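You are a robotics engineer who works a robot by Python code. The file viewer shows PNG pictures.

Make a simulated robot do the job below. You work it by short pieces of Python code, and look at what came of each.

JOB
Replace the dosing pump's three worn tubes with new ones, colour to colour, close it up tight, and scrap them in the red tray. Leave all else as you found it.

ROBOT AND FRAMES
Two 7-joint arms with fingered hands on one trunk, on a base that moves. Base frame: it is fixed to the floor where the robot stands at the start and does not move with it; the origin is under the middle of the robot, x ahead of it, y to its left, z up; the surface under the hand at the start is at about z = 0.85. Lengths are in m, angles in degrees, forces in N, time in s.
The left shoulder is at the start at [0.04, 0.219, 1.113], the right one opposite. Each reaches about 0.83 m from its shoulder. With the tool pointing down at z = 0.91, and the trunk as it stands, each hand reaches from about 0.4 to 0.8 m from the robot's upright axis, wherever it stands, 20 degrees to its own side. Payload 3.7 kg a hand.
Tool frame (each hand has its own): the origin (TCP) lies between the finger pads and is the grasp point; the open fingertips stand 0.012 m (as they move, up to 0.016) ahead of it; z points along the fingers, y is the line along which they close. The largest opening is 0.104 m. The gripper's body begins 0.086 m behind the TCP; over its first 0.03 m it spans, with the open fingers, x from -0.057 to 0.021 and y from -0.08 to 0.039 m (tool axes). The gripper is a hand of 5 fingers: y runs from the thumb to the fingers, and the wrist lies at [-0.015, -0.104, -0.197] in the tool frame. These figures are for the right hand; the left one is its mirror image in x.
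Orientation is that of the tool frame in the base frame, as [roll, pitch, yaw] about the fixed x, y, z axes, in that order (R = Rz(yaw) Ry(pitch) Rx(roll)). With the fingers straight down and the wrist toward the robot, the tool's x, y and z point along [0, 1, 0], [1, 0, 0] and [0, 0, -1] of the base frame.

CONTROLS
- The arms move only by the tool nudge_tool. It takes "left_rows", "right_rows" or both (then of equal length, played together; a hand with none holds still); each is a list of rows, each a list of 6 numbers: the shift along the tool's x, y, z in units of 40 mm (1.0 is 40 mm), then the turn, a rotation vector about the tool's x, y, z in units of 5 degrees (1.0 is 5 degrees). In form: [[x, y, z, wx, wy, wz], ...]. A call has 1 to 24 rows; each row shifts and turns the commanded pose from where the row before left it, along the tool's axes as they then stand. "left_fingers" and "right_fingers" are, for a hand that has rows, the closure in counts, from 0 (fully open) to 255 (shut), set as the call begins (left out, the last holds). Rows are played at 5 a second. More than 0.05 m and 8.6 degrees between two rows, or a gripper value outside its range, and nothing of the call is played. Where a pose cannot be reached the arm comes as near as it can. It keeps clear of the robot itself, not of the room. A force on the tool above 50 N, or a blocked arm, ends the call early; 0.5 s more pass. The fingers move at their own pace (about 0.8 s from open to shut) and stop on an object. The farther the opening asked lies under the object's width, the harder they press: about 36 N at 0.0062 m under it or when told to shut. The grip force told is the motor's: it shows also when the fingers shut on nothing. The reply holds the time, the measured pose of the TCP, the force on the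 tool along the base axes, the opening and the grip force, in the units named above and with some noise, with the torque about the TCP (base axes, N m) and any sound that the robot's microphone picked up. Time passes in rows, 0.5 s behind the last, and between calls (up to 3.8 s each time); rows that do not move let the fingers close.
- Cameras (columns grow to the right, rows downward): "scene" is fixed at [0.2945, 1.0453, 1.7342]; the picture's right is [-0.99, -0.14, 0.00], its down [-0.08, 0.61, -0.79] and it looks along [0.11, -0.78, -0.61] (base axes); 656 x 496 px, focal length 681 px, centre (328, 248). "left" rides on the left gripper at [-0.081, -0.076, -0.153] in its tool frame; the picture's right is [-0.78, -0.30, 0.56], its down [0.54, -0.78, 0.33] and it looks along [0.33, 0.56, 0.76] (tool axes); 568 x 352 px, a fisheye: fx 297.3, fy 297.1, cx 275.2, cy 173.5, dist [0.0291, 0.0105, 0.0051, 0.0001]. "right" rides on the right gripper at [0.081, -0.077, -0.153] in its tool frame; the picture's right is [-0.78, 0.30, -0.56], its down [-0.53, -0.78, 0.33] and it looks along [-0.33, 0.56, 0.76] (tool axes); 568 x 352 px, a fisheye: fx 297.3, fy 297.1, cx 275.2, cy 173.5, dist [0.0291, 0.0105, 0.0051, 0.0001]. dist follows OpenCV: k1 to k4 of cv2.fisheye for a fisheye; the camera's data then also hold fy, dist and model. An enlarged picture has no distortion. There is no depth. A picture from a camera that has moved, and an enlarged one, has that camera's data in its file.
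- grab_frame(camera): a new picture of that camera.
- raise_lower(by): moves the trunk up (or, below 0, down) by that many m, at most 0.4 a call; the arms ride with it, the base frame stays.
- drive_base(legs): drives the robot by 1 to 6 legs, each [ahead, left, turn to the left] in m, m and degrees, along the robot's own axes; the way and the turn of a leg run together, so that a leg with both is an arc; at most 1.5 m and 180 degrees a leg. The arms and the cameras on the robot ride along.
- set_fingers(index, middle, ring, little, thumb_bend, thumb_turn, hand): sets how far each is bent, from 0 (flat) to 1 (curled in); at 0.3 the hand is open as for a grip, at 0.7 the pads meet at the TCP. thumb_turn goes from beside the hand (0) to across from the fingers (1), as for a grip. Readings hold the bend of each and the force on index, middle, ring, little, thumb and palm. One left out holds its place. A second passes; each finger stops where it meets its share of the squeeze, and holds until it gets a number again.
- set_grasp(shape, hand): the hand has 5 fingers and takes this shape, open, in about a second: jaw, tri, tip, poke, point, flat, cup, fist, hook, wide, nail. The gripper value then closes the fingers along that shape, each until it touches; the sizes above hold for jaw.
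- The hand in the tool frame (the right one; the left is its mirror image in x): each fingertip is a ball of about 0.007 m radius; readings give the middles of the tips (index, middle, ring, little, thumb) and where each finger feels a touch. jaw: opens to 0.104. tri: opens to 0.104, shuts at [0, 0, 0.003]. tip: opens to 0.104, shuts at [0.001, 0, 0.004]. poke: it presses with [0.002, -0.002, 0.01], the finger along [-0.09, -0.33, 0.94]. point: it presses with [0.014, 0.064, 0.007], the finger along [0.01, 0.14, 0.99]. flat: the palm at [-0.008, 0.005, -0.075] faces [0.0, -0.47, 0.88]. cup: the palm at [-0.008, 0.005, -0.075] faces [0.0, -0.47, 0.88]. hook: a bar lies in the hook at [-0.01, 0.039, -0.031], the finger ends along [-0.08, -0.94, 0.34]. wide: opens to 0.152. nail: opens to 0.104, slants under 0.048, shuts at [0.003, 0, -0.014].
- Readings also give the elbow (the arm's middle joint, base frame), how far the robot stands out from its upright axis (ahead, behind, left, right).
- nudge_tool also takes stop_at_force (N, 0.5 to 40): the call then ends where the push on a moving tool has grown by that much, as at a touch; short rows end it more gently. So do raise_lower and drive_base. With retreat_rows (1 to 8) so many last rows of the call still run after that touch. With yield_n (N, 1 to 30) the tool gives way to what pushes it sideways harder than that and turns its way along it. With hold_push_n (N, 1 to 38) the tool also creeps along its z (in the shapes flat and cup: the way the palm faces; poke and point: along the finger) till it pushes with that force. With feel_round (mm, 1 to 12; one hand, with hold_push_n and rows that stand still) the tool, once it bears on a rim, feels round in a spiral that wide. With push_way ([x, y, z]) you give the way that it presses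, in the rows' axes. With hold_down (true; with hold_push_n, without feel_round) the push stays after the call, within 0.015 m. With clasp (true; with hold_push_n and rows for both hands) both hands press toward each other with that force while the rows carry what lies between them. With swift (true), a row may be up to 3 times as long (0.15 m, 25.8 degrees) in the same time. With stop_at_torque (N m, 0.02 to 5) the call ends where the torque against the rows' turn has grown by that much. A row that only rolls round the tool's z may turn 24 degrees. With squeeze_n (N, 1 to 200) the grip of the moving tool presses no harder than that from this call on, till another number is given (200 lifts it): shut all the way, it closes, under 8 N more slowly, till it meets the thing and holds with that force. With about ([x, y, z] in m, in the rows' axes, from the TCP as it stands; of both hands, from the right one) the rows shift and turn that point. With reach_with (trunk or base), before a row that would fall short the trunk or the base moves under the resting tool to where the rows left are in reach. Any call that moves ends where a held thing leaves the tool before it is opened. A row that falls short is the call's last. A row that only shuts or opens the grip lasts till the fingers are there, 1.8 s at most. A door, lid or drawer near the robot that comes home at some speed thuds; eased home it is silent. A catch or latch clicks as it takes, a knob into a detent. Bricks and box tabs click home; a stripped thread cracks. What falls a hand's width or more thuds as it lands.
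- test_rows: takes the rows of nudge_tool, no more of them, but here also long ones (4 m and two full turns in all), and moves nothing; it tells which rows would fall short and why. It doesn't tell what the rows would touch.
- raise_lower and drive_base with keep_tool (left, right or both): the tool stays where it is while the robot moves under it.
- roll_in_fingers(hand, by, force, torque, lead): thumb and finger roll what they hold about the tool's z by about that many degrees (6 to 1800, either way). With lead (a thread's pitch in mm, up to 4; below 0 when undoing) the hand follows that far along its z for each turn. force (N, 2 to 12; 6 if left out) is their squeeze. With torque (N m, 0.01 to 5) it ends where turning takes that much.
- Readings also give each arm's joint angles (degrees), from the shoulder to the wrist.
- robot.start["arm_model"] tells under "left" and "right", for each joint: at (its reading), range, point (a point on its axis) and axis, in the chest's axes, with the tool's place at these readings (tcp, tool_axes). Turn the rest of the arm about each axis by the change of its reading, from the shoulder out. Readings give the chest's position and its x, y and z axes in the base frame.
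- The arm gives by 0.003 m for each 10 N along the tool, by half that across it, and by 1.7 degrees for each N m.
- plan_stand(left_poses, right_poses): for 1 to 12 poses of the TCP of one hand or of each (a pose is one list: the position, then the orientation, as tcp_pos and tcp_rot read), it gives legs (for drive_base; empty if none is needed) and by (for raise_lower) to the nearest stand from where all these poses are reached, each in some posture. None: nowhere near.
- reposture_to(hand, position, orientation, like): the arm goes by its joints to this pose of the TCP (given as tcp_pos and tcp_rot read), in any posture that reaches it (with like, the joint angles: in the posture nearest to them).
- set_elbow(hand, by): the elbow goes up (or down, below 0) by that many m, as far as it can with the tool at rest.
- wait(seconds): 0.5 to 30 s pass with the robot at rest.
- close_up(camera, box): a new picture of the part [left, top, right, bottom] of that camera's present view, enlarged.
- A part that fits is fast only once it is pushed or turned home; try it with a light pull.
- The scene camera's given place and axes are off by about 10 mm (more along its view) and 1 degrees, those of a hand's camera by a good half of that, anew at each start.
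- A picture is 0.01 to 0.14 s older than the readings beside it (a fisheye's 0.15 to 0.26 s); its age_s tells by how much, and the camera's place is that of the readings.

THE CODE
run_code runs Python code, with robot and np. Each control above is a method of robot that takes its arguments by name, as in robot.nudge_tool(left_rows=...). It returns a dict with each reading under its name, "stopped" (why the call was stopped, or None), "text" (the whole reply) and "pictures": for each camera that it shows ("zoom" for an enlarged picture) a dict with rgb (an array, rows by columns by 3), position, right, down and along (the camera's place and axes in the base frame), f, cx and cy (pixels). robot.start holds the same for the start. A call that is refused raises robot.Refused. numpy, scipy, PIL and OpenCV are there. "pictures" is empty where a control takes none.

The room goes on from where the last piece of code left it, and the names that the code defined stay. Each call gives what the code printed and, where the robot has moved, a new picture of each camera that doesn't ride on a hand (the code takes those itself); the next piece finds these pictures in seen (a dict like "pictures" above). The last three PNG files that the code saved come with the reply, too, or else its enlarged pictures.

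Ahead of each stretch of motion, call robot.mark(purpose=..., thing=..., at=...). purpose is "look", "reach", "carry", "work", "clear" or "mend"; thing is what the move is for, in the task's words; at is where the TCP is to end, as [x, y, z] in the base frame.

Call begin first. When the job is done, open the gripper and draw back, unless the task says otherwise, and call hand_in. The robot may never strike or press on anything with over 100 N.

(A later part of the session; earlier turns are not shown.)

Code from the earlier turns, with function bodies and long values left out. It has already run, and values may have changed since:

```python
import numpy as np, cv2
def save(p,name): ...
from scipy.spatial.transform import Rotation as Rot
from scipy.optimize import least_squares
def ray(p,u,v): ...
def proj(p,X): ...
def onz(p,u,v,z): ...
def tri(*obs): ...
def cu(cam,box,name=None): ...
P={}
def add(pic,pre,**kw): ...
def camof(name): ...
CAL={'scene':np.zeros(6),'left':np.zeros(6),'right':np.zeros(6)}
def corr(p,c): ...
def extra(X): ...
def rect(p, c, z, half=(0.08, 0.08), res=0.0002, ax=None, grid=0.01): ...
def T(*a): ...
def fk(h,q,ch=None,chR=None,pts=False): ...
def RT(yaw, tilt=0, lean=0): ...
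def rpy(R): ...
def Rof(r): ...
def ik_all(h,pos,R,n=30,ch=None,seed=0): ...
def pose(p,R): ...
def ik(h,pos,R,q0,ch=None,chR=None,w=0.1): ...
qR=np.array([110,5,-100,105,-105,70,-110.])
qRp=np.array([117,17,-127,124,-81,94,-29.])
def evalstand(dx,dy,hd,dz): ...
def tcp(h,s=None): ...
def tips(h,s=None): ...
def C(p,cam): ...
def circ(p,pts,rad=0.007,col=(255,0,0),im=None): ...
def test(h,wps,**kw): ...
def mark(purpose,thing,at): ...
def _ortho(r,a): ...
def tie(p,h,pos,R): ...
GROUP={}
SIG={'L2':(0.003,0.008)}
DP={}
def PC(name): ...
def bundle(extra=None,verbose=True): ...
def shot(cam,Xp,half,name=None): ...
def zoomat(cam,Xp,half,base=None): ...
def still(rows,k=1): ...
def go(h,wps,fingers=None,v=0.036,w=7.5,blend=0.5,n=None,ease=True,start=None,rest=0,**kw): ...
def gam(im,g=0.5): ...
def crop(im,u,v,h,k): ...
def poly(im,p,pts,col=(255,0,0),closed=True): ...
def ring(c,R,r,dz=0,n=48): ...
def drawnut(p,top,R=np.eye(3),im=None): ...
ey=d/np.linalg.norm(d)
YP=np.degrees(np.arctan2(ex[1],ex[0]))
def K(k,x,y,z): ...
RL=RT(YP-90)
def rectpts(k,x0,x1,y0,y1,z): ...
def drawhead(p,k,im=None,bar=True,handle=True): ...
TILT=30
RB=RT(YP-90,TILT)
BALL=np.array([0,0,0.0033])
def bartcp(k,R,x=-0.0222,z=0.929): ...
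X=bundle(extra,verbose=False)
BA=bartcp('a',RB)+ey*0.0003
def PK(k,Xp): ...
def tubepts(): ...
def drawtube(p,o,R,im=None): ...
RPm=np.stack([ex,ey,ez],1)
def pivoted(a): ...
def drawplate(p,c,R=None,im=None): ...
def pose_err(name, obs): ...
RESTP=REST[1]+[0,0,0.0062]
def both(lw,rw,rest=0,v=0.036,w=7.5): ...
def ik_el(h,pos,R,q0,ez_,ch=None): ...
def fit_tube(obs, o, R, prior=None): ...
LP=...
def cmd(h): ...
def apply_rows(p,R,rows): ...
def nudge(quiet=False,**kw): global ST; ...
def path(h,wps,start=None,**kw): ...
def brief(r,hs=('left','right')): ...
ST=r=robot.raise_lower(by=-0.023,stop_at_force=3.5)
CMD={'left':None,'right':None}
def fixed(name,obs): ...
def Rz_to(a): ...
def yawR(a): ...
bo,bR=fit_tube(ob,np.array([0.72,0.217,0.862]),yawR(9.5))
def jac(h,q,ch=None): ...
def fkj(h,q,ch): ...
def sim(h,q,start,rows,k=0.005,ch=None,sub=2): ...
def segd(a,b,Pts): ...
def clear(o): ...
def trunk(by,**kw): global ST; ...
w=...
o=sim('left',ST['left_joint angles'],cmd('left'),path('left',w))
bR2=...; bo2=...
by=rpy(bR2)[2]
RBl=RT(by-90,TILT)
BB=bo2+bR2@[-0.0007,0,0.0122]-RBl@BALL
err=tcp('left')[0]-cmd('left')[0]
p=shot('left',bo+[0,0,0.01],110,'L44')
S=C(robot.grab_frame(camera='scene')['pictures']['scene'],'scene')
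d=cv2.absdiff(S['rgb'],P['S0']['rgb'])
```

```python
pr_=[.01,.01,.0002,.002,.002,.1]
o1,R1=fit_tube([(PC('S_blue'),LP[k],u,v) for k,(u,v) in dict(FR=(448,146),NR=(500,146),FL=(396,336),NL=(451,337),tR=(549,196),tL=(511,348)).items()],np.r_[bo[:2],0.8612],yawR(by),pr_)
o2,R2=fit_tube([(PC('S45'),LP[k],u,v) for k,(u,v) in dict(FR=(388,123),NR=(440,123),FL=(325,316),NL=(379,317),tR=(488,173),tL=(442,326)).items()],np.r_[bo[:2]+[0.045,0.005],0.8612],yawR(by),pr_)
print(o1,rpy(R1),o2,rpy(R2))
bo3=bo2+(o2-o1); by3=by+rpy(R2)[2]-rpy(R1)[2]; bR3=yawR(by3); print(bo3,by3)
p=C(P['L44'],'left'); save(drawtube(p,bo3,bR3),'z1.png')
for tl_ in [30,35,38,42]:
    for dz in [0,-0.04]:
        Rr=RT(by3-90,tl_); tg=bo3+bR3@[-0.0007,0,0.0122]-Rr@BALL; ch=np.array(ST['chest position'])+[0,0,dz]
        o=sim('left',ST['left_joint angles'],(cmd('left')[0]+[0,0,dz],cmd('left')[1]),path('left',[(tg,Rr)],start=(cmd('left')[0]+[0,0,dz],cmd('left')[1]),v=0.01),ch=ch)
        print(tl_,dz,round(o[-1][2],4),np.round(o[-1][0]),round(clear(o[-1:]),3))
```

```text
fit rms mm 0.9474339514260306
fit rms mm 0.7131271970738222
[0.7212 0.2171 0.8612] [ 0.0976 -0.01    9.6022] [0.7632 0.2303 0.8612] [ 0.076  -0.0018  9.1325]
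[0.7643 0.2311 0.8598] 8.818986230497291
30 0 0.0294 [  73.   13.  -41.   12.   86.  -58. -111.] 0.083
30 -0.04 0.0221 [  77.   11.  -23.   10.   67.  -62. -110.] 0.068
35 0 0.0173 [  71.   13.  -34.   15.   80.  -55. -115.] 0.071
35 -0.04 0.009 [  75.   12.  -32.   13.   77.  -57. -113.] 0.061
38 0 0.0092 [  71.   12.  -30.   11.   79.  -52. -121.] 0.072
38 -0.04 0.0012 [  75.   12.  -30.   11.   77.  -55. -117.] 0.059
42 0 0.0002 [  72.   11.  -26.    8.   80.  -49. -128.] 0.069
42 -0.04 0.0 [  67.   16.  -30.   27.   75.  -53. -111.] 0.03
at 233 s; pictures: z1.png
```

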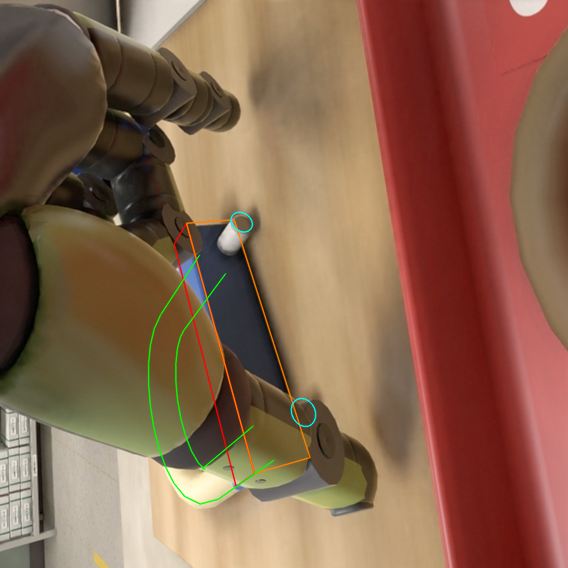

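```python
S=PC('S_floor')
for z in [0.15,0.25,0.35]: print('shelf edge',z,[onz(S,u,v,z) for u,v in [(165,228),(236,98)]])
print('trunk front',[onz(C(robot.grab_frame(camera='scene')['pictures']['scene'],'scene'),u,v,z) for u,v,z in [(530,150,1.26),(502,272,0.98)]])
CH=np.array(ST['chest position']); CHR=np.array(ST['chest axes']).T
qLp=np.array([40,70,-35,105,110,-75,-80.])
def evalstand(dx,dy,hd,dz):
    Rz=Rot.from_euler('z',hd,degrees=True).as_matrix(); ch=CH+[dx,dy,dz]; chR=Rz@CHR
    L=[('right','knob b',K('b',0,0,.975),RT(YP+90),qR),('right','knob b0',K('b',0,0,.975),RT(YP),qR),('right','knob c',K('c',0,0,.975),RT(YP+90),qR),('right','knob c0',K('c',0,0,.975),RT(YP),qR),('right','plate b',K('b',.036,0,.95),RT(YP+90),qR),('right','bar b',K('b',-.022,0,.933),RT(YP+90,-20),qR),('right','bar c',K('c',-.022,0,.933),RT(YP+90,-20),qR),
       ('right','pink',[0.318,-0.178,0.876],RT(-62,-20),qRp),('right','yellow',[0.47,-0.17,0.876],RT(-33,-20),qRp),('right','rest',RESTP,RT(YP+90),qR),('right','tray',K('a',.171,-.12,.88),RT(YP+90,-20),qR),
       ('left','bar a',BA,RB,qLp),('left','blue',bo3+[0,0,0.015],RT(-81,30),np.array([66,19,-35,38,73,-63,-93.])),('left','hand b',K('b',.056,0,.971),RL,qLp),('left','hand c',K('c',.056,0,.971),RL,qLp),('left','bar b',K('b',-.022,0,.933),RT(YP-90,20),qLp),('left','bar c',K('c',-.022,0,.933),RT(YP-90,20),qLp)]
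    print('stand',dx,dy,hd,dz)
    for h,n,p,R,q0 in L:
        q,e,m=ik(h,np.array(p),R,q0,ch,chR); print('  %s %-7s err %.0f mm margin %.0f'%(h[0],n,e*1000,m),np.round(q))
evalstand(0.045,0.0,0,0); evalstand(0.045,0.08,0,0)
```

```text
shelf edge 0.15 [array([ 0.196, -0.48 ,  0.15 ]), array([ 0.0836, -0.8043,  0.15  ])]
shelf edge 0.25 [array([ 0.202 , -0.3846,  0.25  ]), array([ 0.0967, -0.6883,  0.25  ])]
shelf edge 0.35 [array([ 0.2081, -0.2892,  0.35  ]), array([ 0.1099, -0.5722,  0.35  ])]
trunk front [array([0.1119, 0.1502, 1.26  ]), array([0.0979, 0.0753, 0.98  ])]
stand 0.045 0.0 0 0
  r knob b  err 0 mm margin 15 [  97.   -8.  -99.   97. -107.   48. -141.]
  r knob b0 err 13 mm margin 0 [  85.  -23.  -90.   91. -126.  105.  -58.]
  r knob c  err 0 mm margin 22 [ 101.   10. -103.  122. -115.   47. -130.]
  r knob c0 err 0 mm margin 4 [ 112.  -19. -103.  111. -100.   94.  -36.]
  r plate b err 0 mm margin 17 [  94.   -6. -102.   93. -105.   44. -148.]
  r bar b   err 0 mm margin 6 [  90.  -17. -102.  102. -135.   67. -129.]
  r bar c   err 0 mm margin 16 [  95.   -3. -108.  128. -141.   71. -116.]
  r pink    err 0 mm margin 16 [ 102.   14. -130.  128.  -91.   94.  -14.]
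  r yellow  err 0 mm margin 12 [ 107.   14. -135.  111. -109.   83.  -54.]
  r rest    err 0 mm margin 16 [ 101.   40. -128.  125. -118.   24. -156.]
  r tray    err 0 mm margin 17 [  92.   -6. -116.   80. -123.   35. -150.]
  l bar a   err 0 mm margin 26 [  67.  102.  -88.  118.  134.  -51. -124.]
  l blue    err 0 mm margin 27 [  65.   18.  -35.   29.   77.  -60. -103.]
  l hand b  err 0 mm margin 33 [ 60.  63. -57. 110. 112. -82. -62.]
  l hand c  err 0 mm margin 24 [ 63.  50. -62. 120. 102. -76. -41.]
  l bar b   err 0 mm margin 9 [ 32.  92. -49. 135. 112. -46. -84.]
  l bar c   err 5 mm margin 0 [  94.   71. -114.  144.   86.  -36.  -46.]
stand 0.045 0.08 0 0
  r knob b  err 0 mm margin 29 [ 101.    6. -104.  112. -109.   44. -137.]
  r knob b0 err 0 mm margin 2 [ 108.  -21. -103.  101. -103.   95.  -44.]
  r knob c  err 0 mm margin 11 [ 102.   26. -106.  133. -115.   45. -136.]
  r knob c0 err 0 mm margin 14 [ 117.   -9. -108.  127. -100.   88.  -30.]
  r plate b err 0 mm margin 28 [ 100.    7. -108.  107. -107.   39. -144.]
  r bar b   err 0 mm margin 18 [  95.   -5. -107.  119. -138.   66. -122.]
  r bar c   err 0 mm margin 2 [  93.   12. -110.  142. -147.   73. -119.]
  r pink    err 0 mm margin 9 [ 101.   33. -133.  135. -105.   99.  -22.]
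  r yellow  err 0 mm margin 21 [  99.   36. -126.  117. -124.   92.  -66.]
  r rest    err 1 mm margin 0 [ 114.   48. -147.  128. -109.   14. -172.]
  r tray    err 0 mm margin 27 [  96.    7. -120.   94. -130.   33. -145.]
  l bar a   err 0 mm margin 14 [  44.   97.  -66.  130.  123.  -38. -106.]
  l blue    err 0 mm margin 34 [ 64.  14. -41.  36.  74. -55. -91.]
  l hand b  err 0 mm margin 31 [ 64.  52. -61. 113. 106. -78. -49.]
  l hand c  err 0 mm margin 27 [ 66.  36. -67. 117.  95. -74. -30.]
  l bar b   err 0 mm margin 3 [ 29.  72. -41. 141.  87. -57. -55.]
  l bar c   err 3 mm margin 0 [ 74.  51. -92. 144.  64. -49. -16.]
at 233 s; pictures: none, as the robot has not moved
```

```python
RBl=RT(by3-90,TILT); BB=bo3+bR3@[-0.0007,0,0.0128]-RBl@BALL
mark('reach','new blue tube',BB)
ST=r=robot.drive_base(legs=[[0.045,0.035,0]],keep_tool='left'); brief(r); print(r['robot x, y, heading'],r['chest position'])
CMD={'left':None,'right':None}
CH=np.array(ST['chest position']); CHR=np.array(ST['chest axes']).T
p=shot('left',bo3+[0,0,0.01],110,'L46'); save(circ(p,tips('left'),im=drawtube(p,bo3,bR3)),'z1.png')
P['S46']=cu('scene',[45,300,155,383]); save(circ(PC('S46'),tips('left'),im=drawtube(PC('S46'),o2,R2)),'z2.png')
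```

```text
t=234.6 left [0.719, 0.2182, 0.8783] [179.9, -30.1, 9.2] F [0.7, 0.3, 0.0] M [0.0, 0.02, 0.03] open 0.0959 grip 0.1 ff [0.0, 0.1, 0.1, 0.1, 0.1, 0.0] q [ 53.  24. -36.  60.  68. -60. -81.] el [0.3303, 0.3722, 1.0277] chest z 1.1914
t=234.6 right [0.4688, 0.0759, 1.2655] [-179.9, 0.0, 90.0] F [-0.1, 0.1, 0.2] M [0.01, 0.0, 0.0] open 0.1036 grip 0.0 ff [0.0, 0.0, 0.0, 0.0, 0.0, 0.1] q [ 127.   10.  -81.   90.  -90.   99. -100.] el [0.3313, -0.2224, 1.385] chest z 1.1914
[0.0397, 0.0315, 0.3] [0.0486, 0.0369, 1.1914]
at 235 s; pictures: scene, z1.png, z2.png
```

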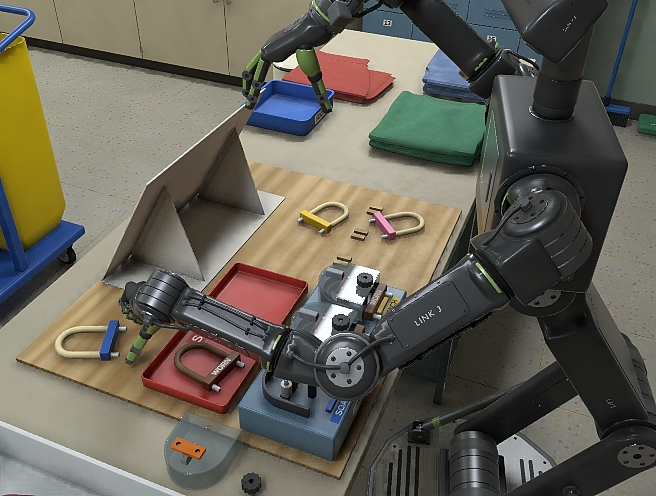

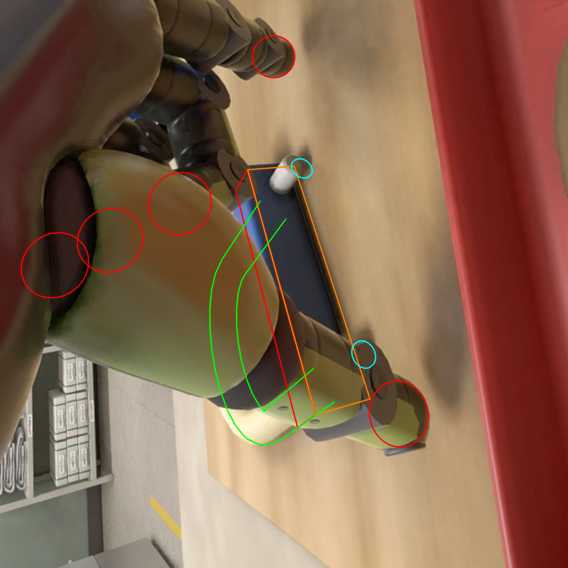

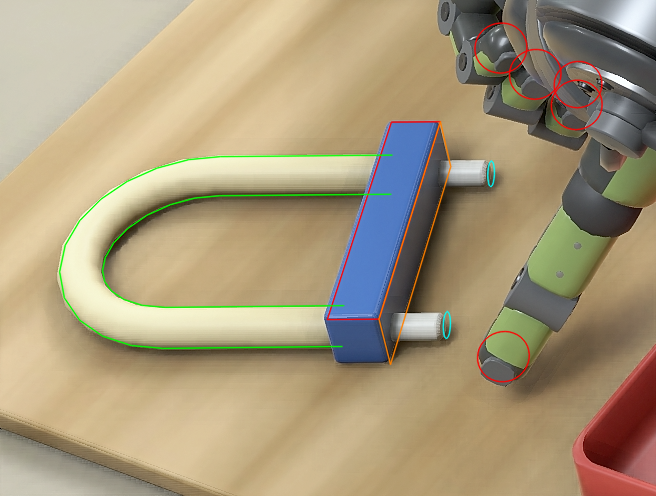

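```python
CMD['left']=(np.array([0.7193,0.2184,0.8765]),tcp('left')[1])
pos,R=cmd('left')
r=go('left',[(pos+(BB-pos)*[0.4,0.7,1],RBl),(BB,RBl)],v=0.012,rest=2); print(BB)
p=shot('left',bo3+[0,0,0.01],110,'L47'); save(circ(p,tips('left'),im=drawtube(p,bo3,bR3)),'z1.png')
P['S47']=cu('scene',[45,300,155,383]); save(circ(PC('S47'),tips('left'),im=drawtube(PC('S47'),o2,R2)),'z2.png')
```

```text
left_mean force: [0.2, -0.03, 0.2]
t=236.3 left [0.7624, 0.2303, 0.8752] [179.9, -30.0, 9.1] F [-0.3, -0.8, -0.5] M [0.02, 0.0, -0.03] open 0.0959 grip 0.1 ff [0.1, 0.0, 0.0, 0.1, 0.1, 0.0] q [ 62.  17. -34.  37.  72. -59. -95.] el [0.3646, 0.3344, 1.0629] chest z 1.1914
   meas-cmd mm [ 0.4 -0.5 -0.3] deg [-0.1 -0.   0.2]
[0.762  0.2308 0.8755]
at 236 s; pictures: scene, z1.png, z2.png
```

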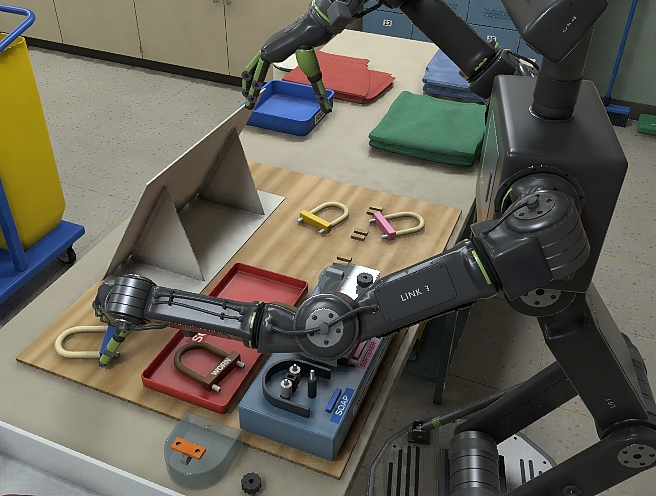

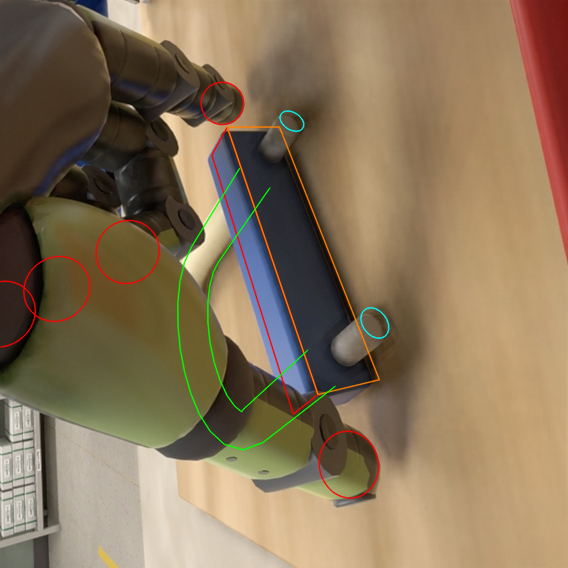

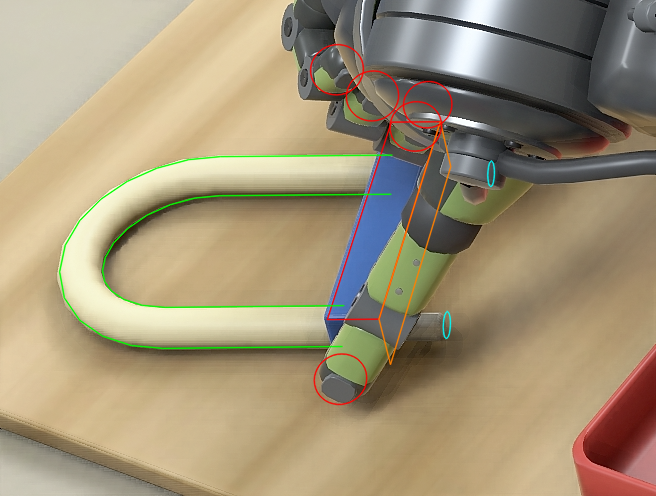

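```python
r=nudge(left_rows=[[0]*6]*2,left_fingers=255,squeeze_n=18); print(r['left_fingertips'])
p=shot('left',bo3+[0,0,0.01],110,'L48'); save(circ(p,tips('left'),im=drawtube(p,bo3,bR3)),'z1.png')
pos,R=cmd('left')
SEAT=K('a',-0.0217,0.0003,0.9183)
BA2=SEAT+RPm@[-0.0007,0,0.0122]-RB@BALL
w=[(pos+[0,0,0.07],R),(np.array([0.62,0.28,1.0]),RT(-88,TILT)),(BA2+[0.03,-0.008,0.088],RB),(BA2+[0,0,0.075],RB)]
o=sim('left',ST['left_joint angles'],cmd('left'),path('left',w+[(BA2,RB)])); print(max(x[2] for x in o),clear(o),np.round(o[-1][0]),o[-1][1][3])
```

```text
left_mean force: [0.01, -0.1, 0.07]
   left_touch: [[-0.0011, 0.0403, 0.0035], -, -, -, [0.0007, -0.0421, 0.003]]
t=238.0 left [0.762, 0.2291, 0.8745] [179.9, -29.9, 8.5] F [-0.7, 0.3, 0.4] M [-0.04, -0.01, 0.03] open 0.0766 grip 17.9 ff [17.5, 0.1, 0.0, 0.0, 17.6, 0.1] q [ 63.  16. -34.  35.  73. -59. -96.] el [0.367, 0.3361, 1.0638] chest z 1.1914
   meas-cmd mm [ 0.  -1.7 -1. ] deg [-0.1  0.1 -0.4]
[[0.0, 0.0439, 0.0045], [0.0089, -0.0031, -0.0539], [0.024, -0.0068, -0.0624], [0.0358, -0.0086, -0.0669], [-0.0001, -0.0464, 0.0033]]
2.5936107567330842e-08 0.035660876088381296 [-21.  53.  30. 124. 101. -85. -97.] [0.0394 0.5138 1.0168]
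at 238 s; pictures: scene, z1.png
```

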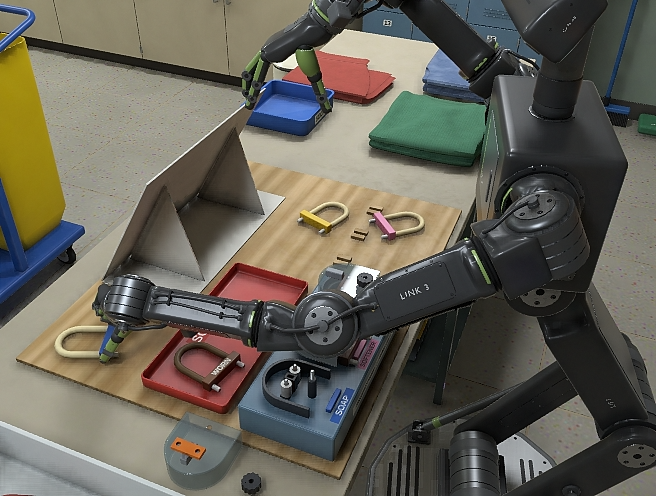

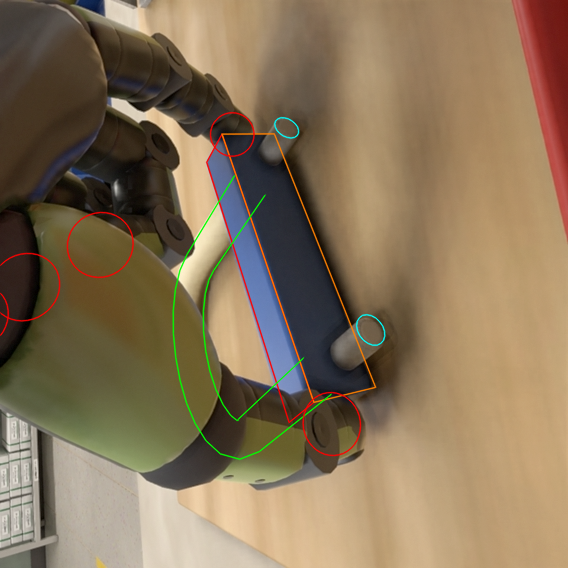

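```python
w=[(pos+[0,0,0.07],R),(np.array([0.62,0.28,1.005]),RT(-88,TILT)),(BA2+[0.03,-0.008,0.095],RB),(BA2+[0,0,0.085],RB),(BA2+[0,0,0.045],RB)]
mark('carry','new blue tube',BA2)
r=go('left',w,rest=2); print(r['left_fingertips'])
pos,R=tcp('left')
io=pos+R@RB.T@(SEAT-BA2); iR=R@RB.T@RPm
p=shot('left',K('a',-0.01,0,0.95),120,'L49'); save(drawtube(p,io,iR,im=drawhead(p,'a',handle=False,bar=False)),'z1.png')
P['S49']=cu('scene',[245,325,365,416]); save(drawtube(PC('S49'),io,iR),'z2.png')
```

```text
left_mean force: [0.18, -0.22, -0.32]
   left_touch: [[0.0006, 0.0401, 0.0041], -, -, -, [-0.0007, -0.0421, 0.0024]]
t=242.8 left [0.3699, 0.3497, 0.9801] [-179.9, -30.1, -15.0] F [0.7, 0.2, -0.8] M [0.02, 0.01, -0.02] open 0.0764 grip 17.7 ff [17.0, 0.0, 0.0, 0.0, 17.1, 0.0] q [-17.  57.  33. 126. 106. -87. -90.] el [0.0564, 0.5304, 1.0315] chest z 1.1901
   meas-cmd mm [2.2 1.3 1.7] deg [ 0.1 -0.1 -0. ]
[[0.0, 0.0444, 0.0037], [0.0088, -0.0034, -0.06], [0.0246, -0.0043, -0.0655], [0.0367, -0.0056, -0.0714], [-0.0004, -0.048, 0.0034]]
at 243 s; pictures: scene, z1.png, z2.png
```

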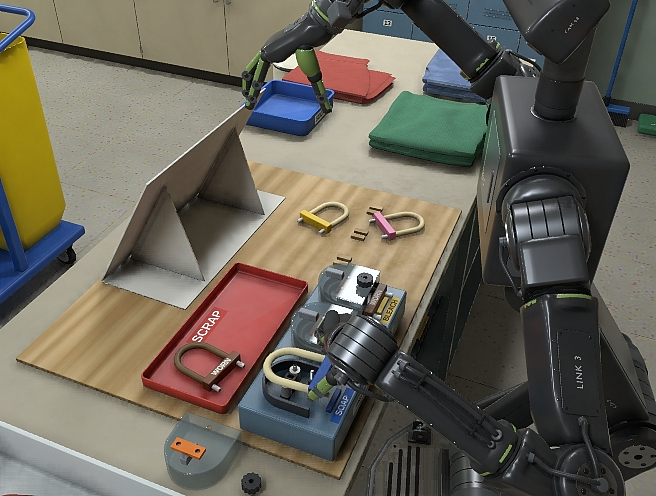

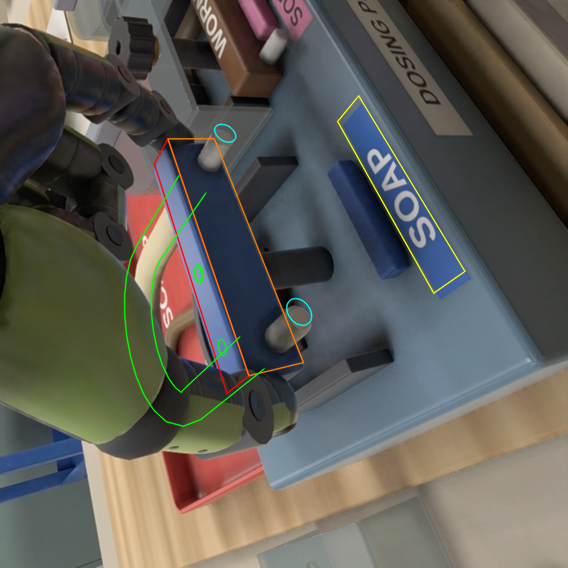

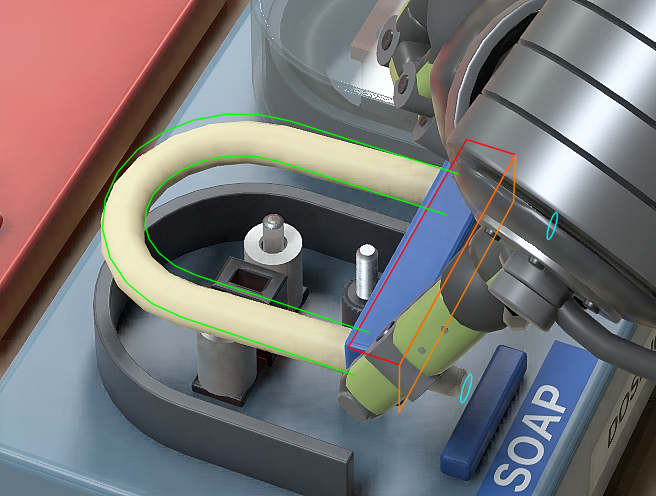

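```python
from scipy.ndimage import map_coordinates
def axis_pts(n=40):
    s=np.linspace(0.012,0.056,n//4); t=np.linspace(-np.pi/2,np.pi/2,n//2)
    return np.vstack([np.stack([s,0*s-.031,0*s+.006],1),np.stack([.058+.031*np.cos(t),.031*np.sin(t),0*t+.006],1),np.stack([s[::-1],0*s+.031,0*s+.006],1)])
AXP=axis_pts(48)
def cream(im):
    f=im.astype(float); return np.clip((f[...,0]+f[...,1])/2-f[...,2]-12,0,25)/25*np.clip((f[...,1]/(f[...,0]+1)-0.72)/0.1,0,1)
def tube_obs(p,o,R,mask,sel=None,rr=(0.0045,0.0072)):
    ax=o+AXP@R.T; tg=np.gradient(ax,axis=0); v=ax-p['position']; nn=np.cross(v,tg); nn/=np.linalg.norm(nn,axis=1)[:,None]
    out=[]; ds=np.linspace(-0.0105,0.0105,141)
    for i in range(len(ax)):
        if sel is not None and not sel[i]: continue
        uv=proj(p,ax[i]+ds[:,None]*nn[i]); m=map_coordinates(mask,[uv[:,1],uv[:,0]],order=1)>0.5
        if not m[70]: continue
        a=70;b=70
        while a>0 and m[a-1]: a-=1
        while b<140 and m[b+1]: b+=1
        if a==0 or b==140: continue
        w=(ds[b]-ds[a])/2
        if rr[0]<w<rr[1]: out.append((i,ax[i]+nn[i]*(ds[a]+ds[b])/2,nn[i],w))
    return out
def fit_tube2(pts,sil,o,R,prior=(.005,.005,.005,.1,.1,.1)):
    for it in range(3):
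        so=[(p,tube_obs(p,o,R,m,sel)) for p,m,sel in sil]
        def f(x):
            Rr=Rot.from_rotvec(x[3:]).as_matrix()@R; res=[]
            for p,l,u,v in pts:
                oo,d=ray(p,u,v); e=o+x[:3]+Rr@np.array(l)-oo; res+=list((e-d*(e@d))/0.0004)
            for p,ob in so:
                for i,c,n,w in ob: res.append((o+x[:3]+Rr@AXP[i]-c)@n/0.0006)
            return np.r_[res,x/np.array(prior)]
        s=least_squares(f,np.zeros(6),x_scale=0.001,loss='soft_l1'); o=o+s.x[:3]; R=Rot.from_rotvec(s.x[3:]).as_matrix()@R
    print('n sil',[len(b) for _,b in so],'radius',[round(1000*np.mean([x[3] for x in b]),1) for _,b in so if b],'rms',round(float(np.sqrt(np.mean(s.fun[:-6]**2))),2))
    return o,R
def rel(k,o,R): return PK(k,o),np.round(np.degrees(Rot.from_matrix(RPm.T@R).as_rotvec()),1)
p1=shot('left',K('a',-0.032,-0.034,0.945),50,'L50a'); p2=shot('left',K('a',-0.032,0.034,0.945),55,'L50b')
save(gam(p1['rgb'],0.6),'z1.png'); save(gam(p2['rgb'],0.6),'z2.png')
m=cream(P['S49']['rgb']); save((m*255).astype(np.uint8),'z3.png')
```

```text
at 243 s; pictures: z1.png, z2.png, z3.png
```

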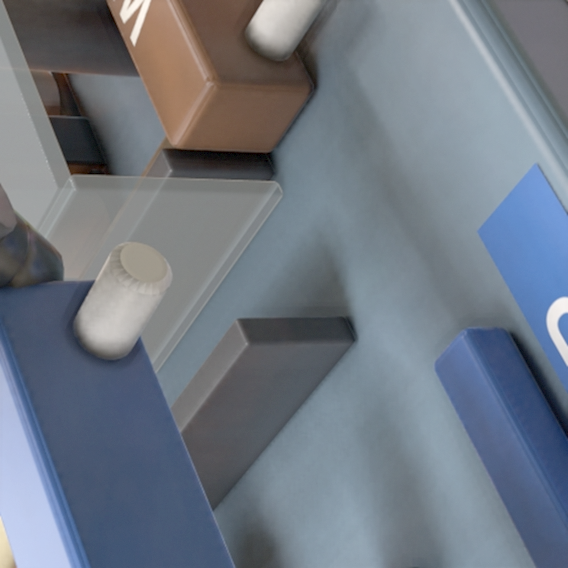

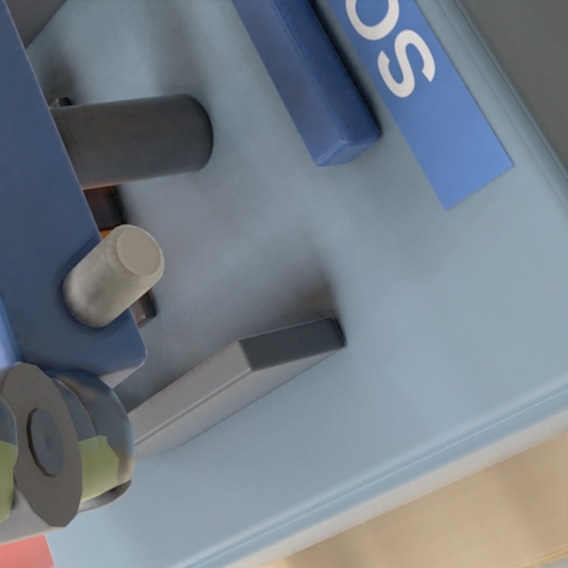

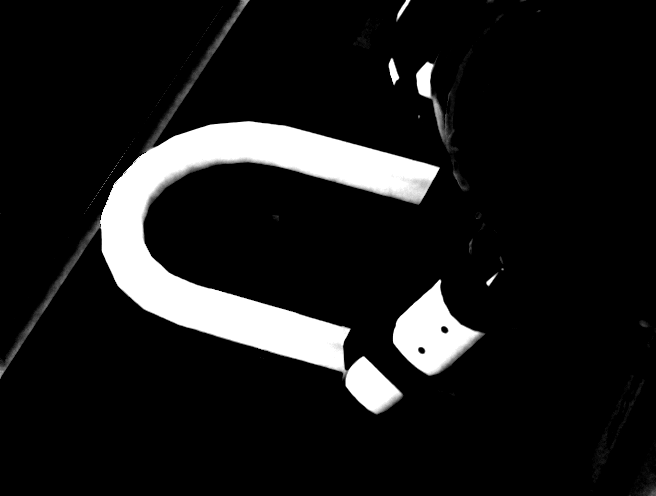

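```python
add('L50a','a_',wRi=(247,343),wRo=(237,319),wRib=(357,339),lNR=(537,164),lFR=(478,232),kkFR=(436,364),kkNR=(466,329))
add('L50b','a_',wLi=(238,340),wLo=(252,370),wLob=(346,346),lNL=(514,165),lFL=(446,210),kkNL=(349,143),kkFL=(317,166))
add('L49','box_',FL=(273,489),NL=(542,360))
for n in ['L49','L50a','L50b']: GROUP[n]='L49'
SIG['L49']=(0.0015,0.003)
add('S38','a_',wRo=(616,227),wRi=(610,243),wRib=(607,324),stud=(442,243),pinL=(198,324))
add('S21','a_',wLi=(349,458),wLo=(343,469),kkNR=(499,371),kkFR=(477,367),kkFL=(424,459),kkNL=(450,466),lNR=(562,373),lFR=(520,363))
add('S18','a_',wLob=(349,431),lFL=(463,445),lNL=(508,459))
def extra(X):
    r=[]
    groups=[[k for k in X if k[1:3]=='_b'],[k for k in X if k[1:3]=='_h'],[k for k in X if k[1:3]=='_p'],[k for k in X if k[1:6]=='_knob'],[k for k in X if k[1:4]=='_kk'],[k for k in X if k[1:3]=='_w' and k[-1]!='b'],[k for k in X if k[1:3]=='_l' or k.startswith('box_')],[k for k in X if k.startswith('tray_')],[k for k in X if k.startswith('blue_b')]]
    for g in groups:
        z=np.array([X[k][2] for k in g]); r+=list((z-z.mean())/0.0007)
    return r
Xold=X; X=bundle(extra,verbose=False); print(DP['L49'],X['a_knob']-Xold['a_knob'])
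for k in sorted(X):
    if k[:2]=='a_': print(k,PK('a',X[k]))
# reference: the worn tube in its seat
so,sR=fit_tube2([(PC('S_soap'),LP[k],u,v) for k,(u,v) in dict(FR=(447,174),NR=(492,186),FL=(329,386),NL=(381,403)).items()]+[(PC('L18'),LP[k],u,v) for k,(u,v) in dict(FR=(240,124),NR=(261,103),FL=(342,327),NL=(370,313)).items()],[],SEAT,RPm,(.005,.005,.005,.003,.003,.1)); print('seat',rel('a',so,sR))
to,tR=fit_tube2([(PC('L50a'),LP['tR'],144,264),(PC('L50b'),LP['tL'],139,252),(PC('L50b'),LP['nl'],147,360),(PC('L49'),LP['NR'],168,139),(PC('L49'),LP['NL'],249,377)],[(PC('S49'),m,None)],io,iR); print('tube',rel('a',to,tR))
print('apex',PK('a',to+tR@[0.089,0,0.006]))
save(drawtube(PC('S49'),to,tR),'z2.png'); save(drawtube(PC('L49'),to,tR),'z1.png')
```

```text
[-0.0012 -0.0012  0.0006  0.0011 -0.     -0.0017] [ 0.0001  0.0001 -0.    ]
a_bFL [-14.7  41.1 936.7]
a_bFR [-14.7 -40.3 937. ]
a_bNL [-29.2  41.3 937.2]
a_bNR [-28.9 -40.  937.1]
a_hFL [ 71.8   5.  972.6]
a_hFR [ 71.8  -4.8 972. ]
a_hNL [ 40.8   5.  972.6]
a_hNR [ 40.8  -5.3 972.6]
a_kkFL [-31.1  22.  927. ]
a_kkFR [-32.2 -19.8 927.2]
a_kkNL [-39.7  22.2 927.5]
a_kkNR [-39.6 -20.4 927.2]
a_knob [  0.    0.  976.4]
a_lFL [-42.8  35.4 919. ]
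a_lFR [-42.  -34.2 918.5]
a_lNL [-56.2  35.5 919.1]
a_lNR [-56.5 -33.8 919.2]
a_pinL [ 36.4  15.8 952. ]
a_pinR [ 36.3 -15.7 951.9]
a_stud [ -0.1   0.7 973.1]
a_wLi [-12.7  39.4 938.8]
a_wLo [-12.7  43.9 938.7]
a_wLob [-13.6  44.  920.4]
a_wRi [-13.3 -37.8 939.3]
a_wRib [-13.5 -37.6 920.1]
a_wRo [-12.9 -42.  939. ]
n sil [] radius [] rms 0.92
seat (array([-22.4,   1. , 919.5]), array([-0.3,  0. , -0.4]))
n sil [46] radius [np.float64(5.6)] rms 0.96
tube (array([-19. ,   1. , 964.3]), array([-0.7,  2.7,  0.4]))
apex [ 70.2   1.6 966.1]
at 243 s; pictures: z2.png, z1.png
```

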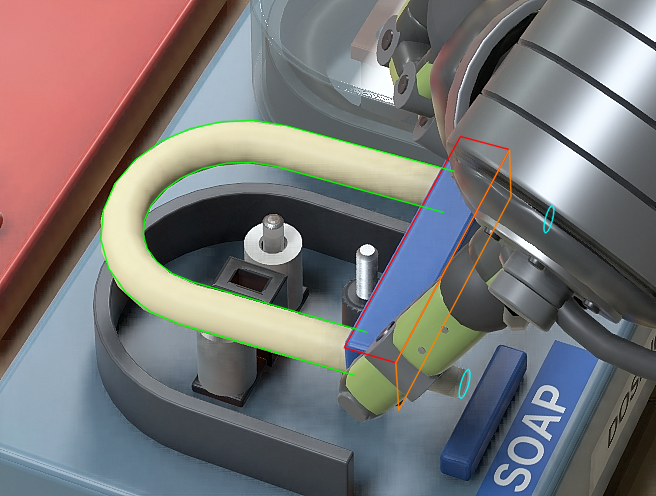

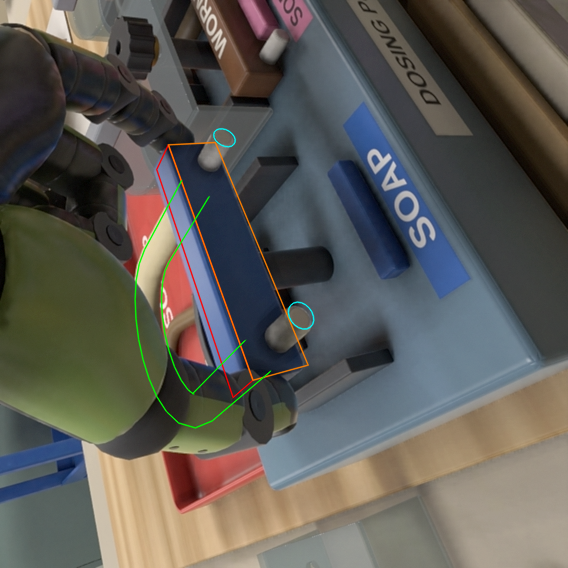

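```python
def held(h,o,R):
    p,Rt=tcp(h); return Rt.T@(o-p),Rt.T@R
def now(h,hd):
    p,Rt=tcp(h); return p+Rt@hd[0],Rt@hd[1]
def tcp_for(hd,o,R):
    Rt=R@hd[1].T; return o-Rt@hd[0],Rt
HD=held('left',to,tR)
SEATR=RPm@Rot.from_euler('yz',[0.7,-0.3],degrees=True).as_matrix()
def seat(k,z,x=-0.0223,y=0.0006): return K(k,x,y,z)
err=tcp('left')[0]-cmd('left')[0]
tp,tRr=tcp_for(HD,seat('a',0.9485),SEATR)
r=go('left',[(tp-err*0.4,tRr)],v=0.008,rest=2)
io,iR=now('left',HD); print('by reading',rel('a',io,iR))
P['S51']=cu('scene',[245,325,365,416]); m=cream(P['S51']['rgb'])
p=shot('left',K('a',-0.02,0,0.94),100,'L51'); save(drawtube(p,io,iR,im=drawhead(p,'a',handle=False,bar=False)),'z1.png')
to,tR=fit_tube2([],[(PC('S51'),m,None)],io,iR,(.003,.002,.0007,.002,.01,.005)); print('scene',rel('a',to,tR))
save(drawtube(PC('S51'),to,tR),'z2.png')
```

```text
left_mean force: [-0.11, 0.11, -0.5]
   left_touch: [[0.0003, 0.0398, 0.0039], -, -, -, [-0.0005, -0.0425, 0.003]]
t=244.2 left [0.3656, 0.3502, 0.9637] [-179.2, -31.9, -16.0] F [0.4, 0.5, -0.3] M [-0.03, 0.03, -0.02] open 0.0747 grip 18.2 ff [18.0, 0.1, 0.1, 0.0, 18.0, 0.0] q [-19.  54.  34. 126. 104. -87. -95.] el [0.043, 0.5146, 1.0172] chest z 1.1901
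   meas-cmd mm [0.5 0.5 0.2] deg [-0.1  0.2  0.1]
by reading (array([-22.8,   0.5, 948. ]), array([-0.1,  0.9, -0.2]))
n sil [46] radius [np.float64(5.4)] rms 0.27
scene (array([-20.9,   2.1, 948.4]), array([-0.3,  0.9, -0.3]))
at 244 s; pictures: scene, z1.png, z2.png
```

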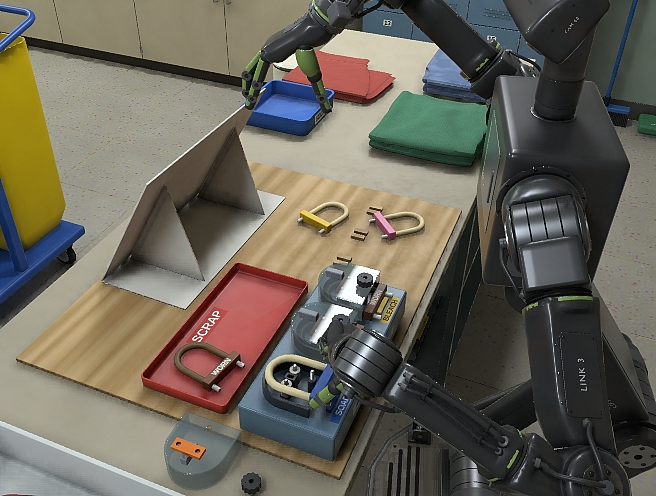

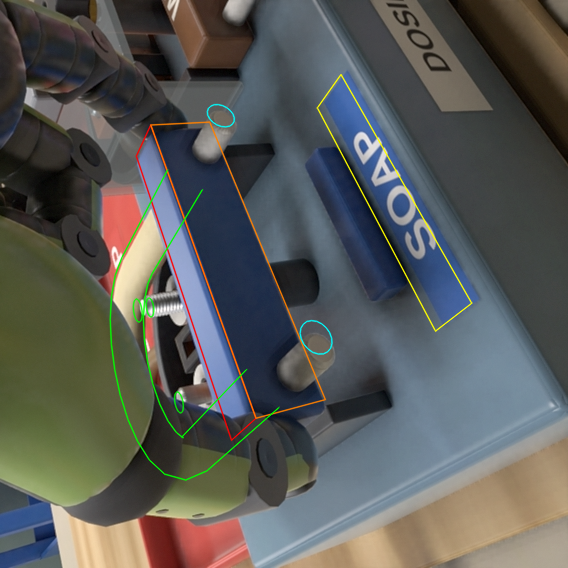

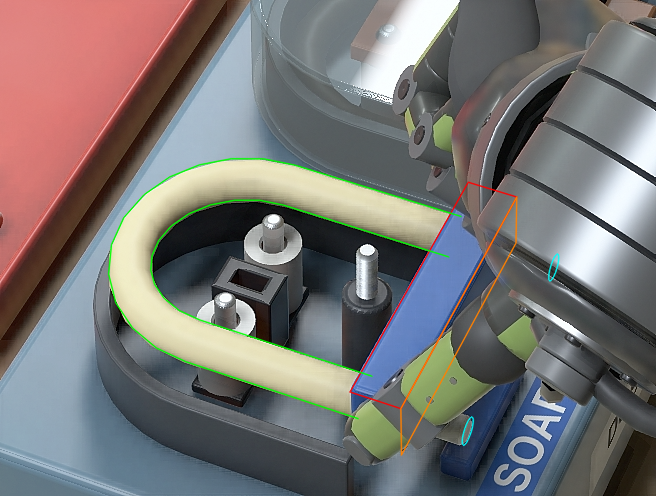

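```python
p1=shot('left',K('a',-0.038,-0.03,0.937),50,'L52a'); p2=shot('left',K('a',-0.034,0.036,0.937),55,'L52b')
def marks(p,d,im=None):
    im=gam(p['rgb'],0.6) if im is None else im
    for k,Xp in d.items():
        u,v=proj(p,Xp)[0]
        if 0<u<im.shape[1] and 0<v<im.shape[0]:
            cv2.drawMarker(im,(int(round(u)),int(round(v))),(255,0,0),cv2.MARKER_CROSS,9,1); print(k,(round(u),round(v)),end='; ')
    print(); return im
D={k[2:]:X[k] for k in X if k[:3] in('a_w','a_l') or k[:4]=='a_kk'}; D.update({k:to+tR@LP[k] for k in ['tL','tR','nl','NR','NL']})
save(marks(p1,D),'z1.png'); save(marks(p2,D),'z2.png')
```

```text
lNR (452, 164); wRi (174, 353); wRo (165, 331); wRib (292, 346); lFR (402, 236); kkFR (358, 374); kkNR (381, 335); tR (172, 280); NR (20, 292); 
lNL (450, 158); wLi (185, 344); wLo (199, 375); wLob (301, 345); lFL (392, 203); kkNL (288, 135); kkFL (260, 161); tL (169, 239); nl (191, 342); NL (70, 376);
at 244 s; pictures: z1.png, z2.png
```

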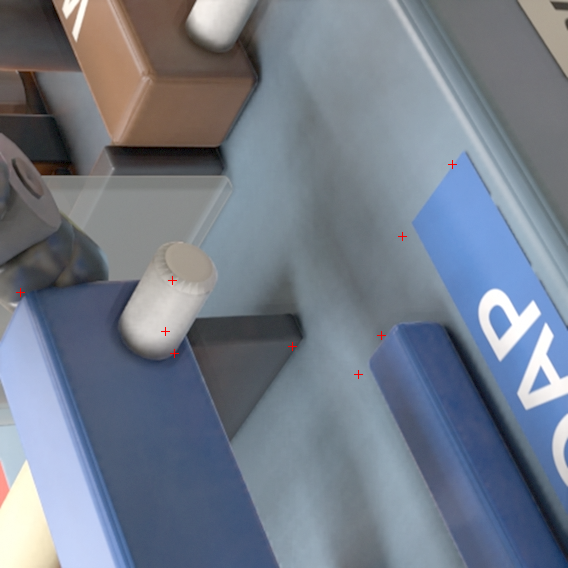

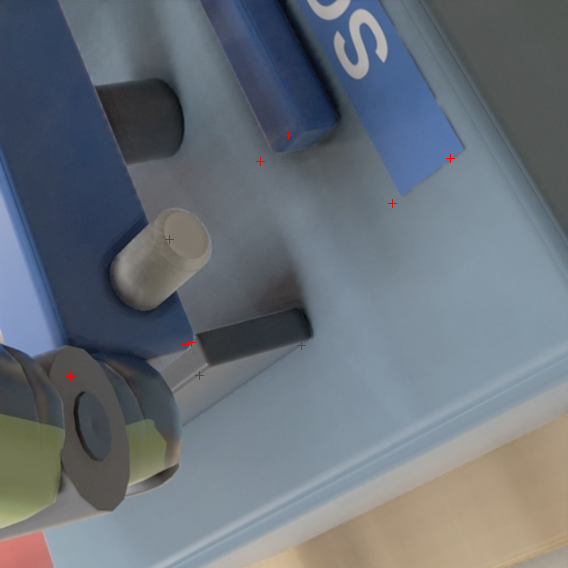

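```python
def refit_cam(obs,sig=(0.002,0.003)):
    # obs: (picture name, world point,u,v) of pictures from one hand pose; gives a correction
    def f(x):
        res=[]
        for n,Xp,u,v in obs:
            oo,d=ray(corr(P[n],CAL[camof(n)]+x),u,v); e=Xp-oo; res+=list((e-d*(e@d))/0.0004)
        return np.r_[res,x[:3]/sig[0],x[3:]/sig[1]]
    s=least_squares(f,np.zeros(6),x_scale=0.001,loss='soft_l1'); print('cam corr',np.round(s.x*1000,1),'rms',round(float(np.sqrt(np.mean(s.fun[:-6]**2))),2)); return s.x
x=refit_cam([('L52a',X['a_lNR'],465,151),('L52a',X['a_lFR'],412,224),('L52a',X['a_wRib'],303,336),('L52a',X['a_kkFR'],370,361),('L52b',X['a_lNL'],465,149),('L52b',X['a_lFL'],402,195),('L52b',X['a_wLi'],197,334),('L52b',X['a_wLo'],209,366),('L52b',X['a_wLob'],314,336)])
pa=corr(P['L52a'],CAL['left']+x); pb=corr(P['L52b'],CAL['left']+x)
to,tR=fit_tube2([(pa,LP['tR'],188,264),(pb,LP['tL'],185,234),(pb,LP['nl'],196,340),(pa,LP['NR'],22,294)],[(PC('S51'),m,None)],to,tR); print(rel('a',to,tR))
d=seat('a',0)-to; d[2]=0; print('corr',d)
pos,R=cmd('left')
if np.linalg.norm(d)<0.004:
    r=go('left',[(pos+d+[0,0,-0.003],R),(pos+d+[0,0,0.9165-to[2]],R)],v=0.004,blend=0.1,stop_at_force=3)
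    HD=(HD[0],HD[1]); print('bar bottom z ~',to[2]+tcp('left')[0][2]-0.9637)
P['S53']=cu('scene',[245,340,365,430],'z1.png')
```

```text
cam corr [-1.4  1.3  0.6 -0.9 -0.5  0.3] rms 0.29
n sil [46] radius [np.float64(5.4)] rms 0.68
(array([-22.4,   3.8, 950.5]), array([-0.3, -0.2,  0.7]))
corr [-0.0008 -0.0031  0.    ]
STOPPED: stopped in row 6 (left hand): the force on the tool changed by as much as was asked; the commanded pose now lies on the row's line, as far along as the tool got
   left_touch: [[-0.0004, 0.0404, 0.0039], -, -, -, [0.0009, -0.042, 0.0026]]
t=246.0 left [0.3646, 0.3467, 0.9521] [-179.1, -32.0, -16.0] F [-1.0, 0.1, 0.8] M [0.04, -0.03, 0.05] open 0.0737 grip 18.2 ff [17.6, 0.0, 0.0, 0.0, 17.8, 0.0] q [-20.  53.  32. 126. 102. -86. -96.] el [0.0376, 0.5161, 1.0119] chest z 1.1901
bar bottom z ~ 0.9388688540916661
at 246 s; pictures: scene, z1.png
```

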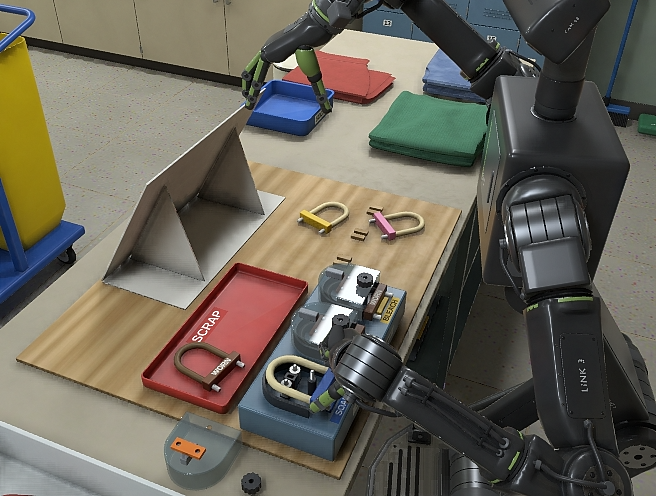

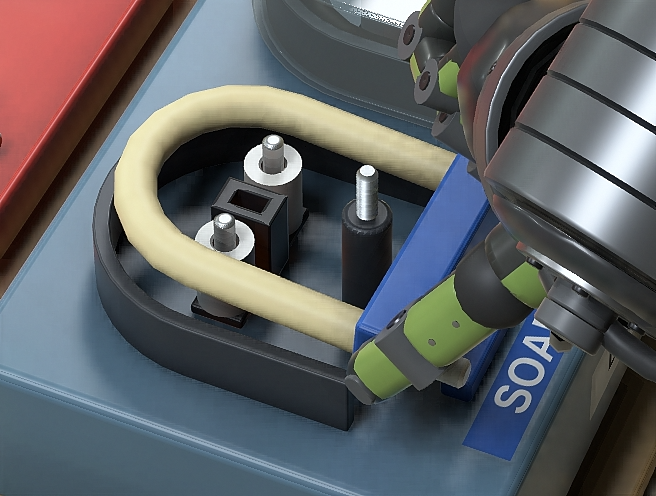

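```python
ST=robot.wait(seconds=0.5); brief(ST,['left'])
P['S54']=cu('scene',[245,335,365,426]); m=cream(P['S54']['rgb'])
io,iR=now('left',HD); piv=tcp('left')[0]+tcp('left')[1]@BALL; Rr=Rot.from_rotvec(-ey*np.radians(8)).as_matrix(); io=piv+Rr@(io-piv); iR=Rr@iR
to,tR=fit_tube2([],[(PC('S54'),m,None)],io,iR,(.003,.003,.0015,.004,.1,.01)); print('scene',rel('a',to,tR))
save(drawtube(PC('S54'),to,tR),'z3.png')
p1=shot('left',K('a',-0.03,-0.02,0.937),60,'L54a'); p2=shot('left',K('a',-0.02,0.03,0.937),65,'L54b')
D={k[2:]:X[k] for k in X if k[:3] in('a_w','a_l') or k[:4]=='a_kk' or k in('a_stud','a_pinL')}; D.update({k:to+tR@LP[k] for k in ['tL','tR','nl','NR','NL']})
save(marks(p1,D),'z1.png'); save(marks(p2,D),'z2.png')
```

```text
left_mean force: [-1.28, 0.7, -0.07]
   left_touch: [[-0.0001, 0.0404, 0.004], -, -, -, [0.0015, -0.0419, 0.0029]]
t=246.5 left [0.3647, 0.3466, 0.9521] [-179.1, -32.0, -16.0] F [-0.4, 0.7, -0.6] M [0.07, -0.01, 0.01] open 0.0737 grip 18.0 ff [17.5, 0.1, 0.0, 0.0, 17.8, 0.0] q [-20.  53.  32. 126. 102. -86. -96.] el [0.0376, 0.5161, 1.0119] chest z 1.1901
n sil [47] radius [np.float64(5.3)] rms 0.28
scene (array([-19.7,  -2.3, 935.8]), array([-0.2, -5.1,  0.2]))
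lNR (420, 97); stud (29, 549); wRi (189, 256); wRo (182, 237); wRib (292, 249); lFR (380, 158); kkFR (341, 276); kkNR (360, 243); kkNL (484, 512); kkFL (456, 540); tR (257, 172); NR (127, 178); 
pinL (56, 319); lNL (490, 180); wLi (261, 340); wLo (272, 368); wLob (364, 340); lFL (441, 217); kkNL (351, 156); kkFL (327, 178); tL (308, 205); nl (317, 295); NL (222, 318);
at 246 s; pictures: scene, z3.png, z1.png, z2.png
```

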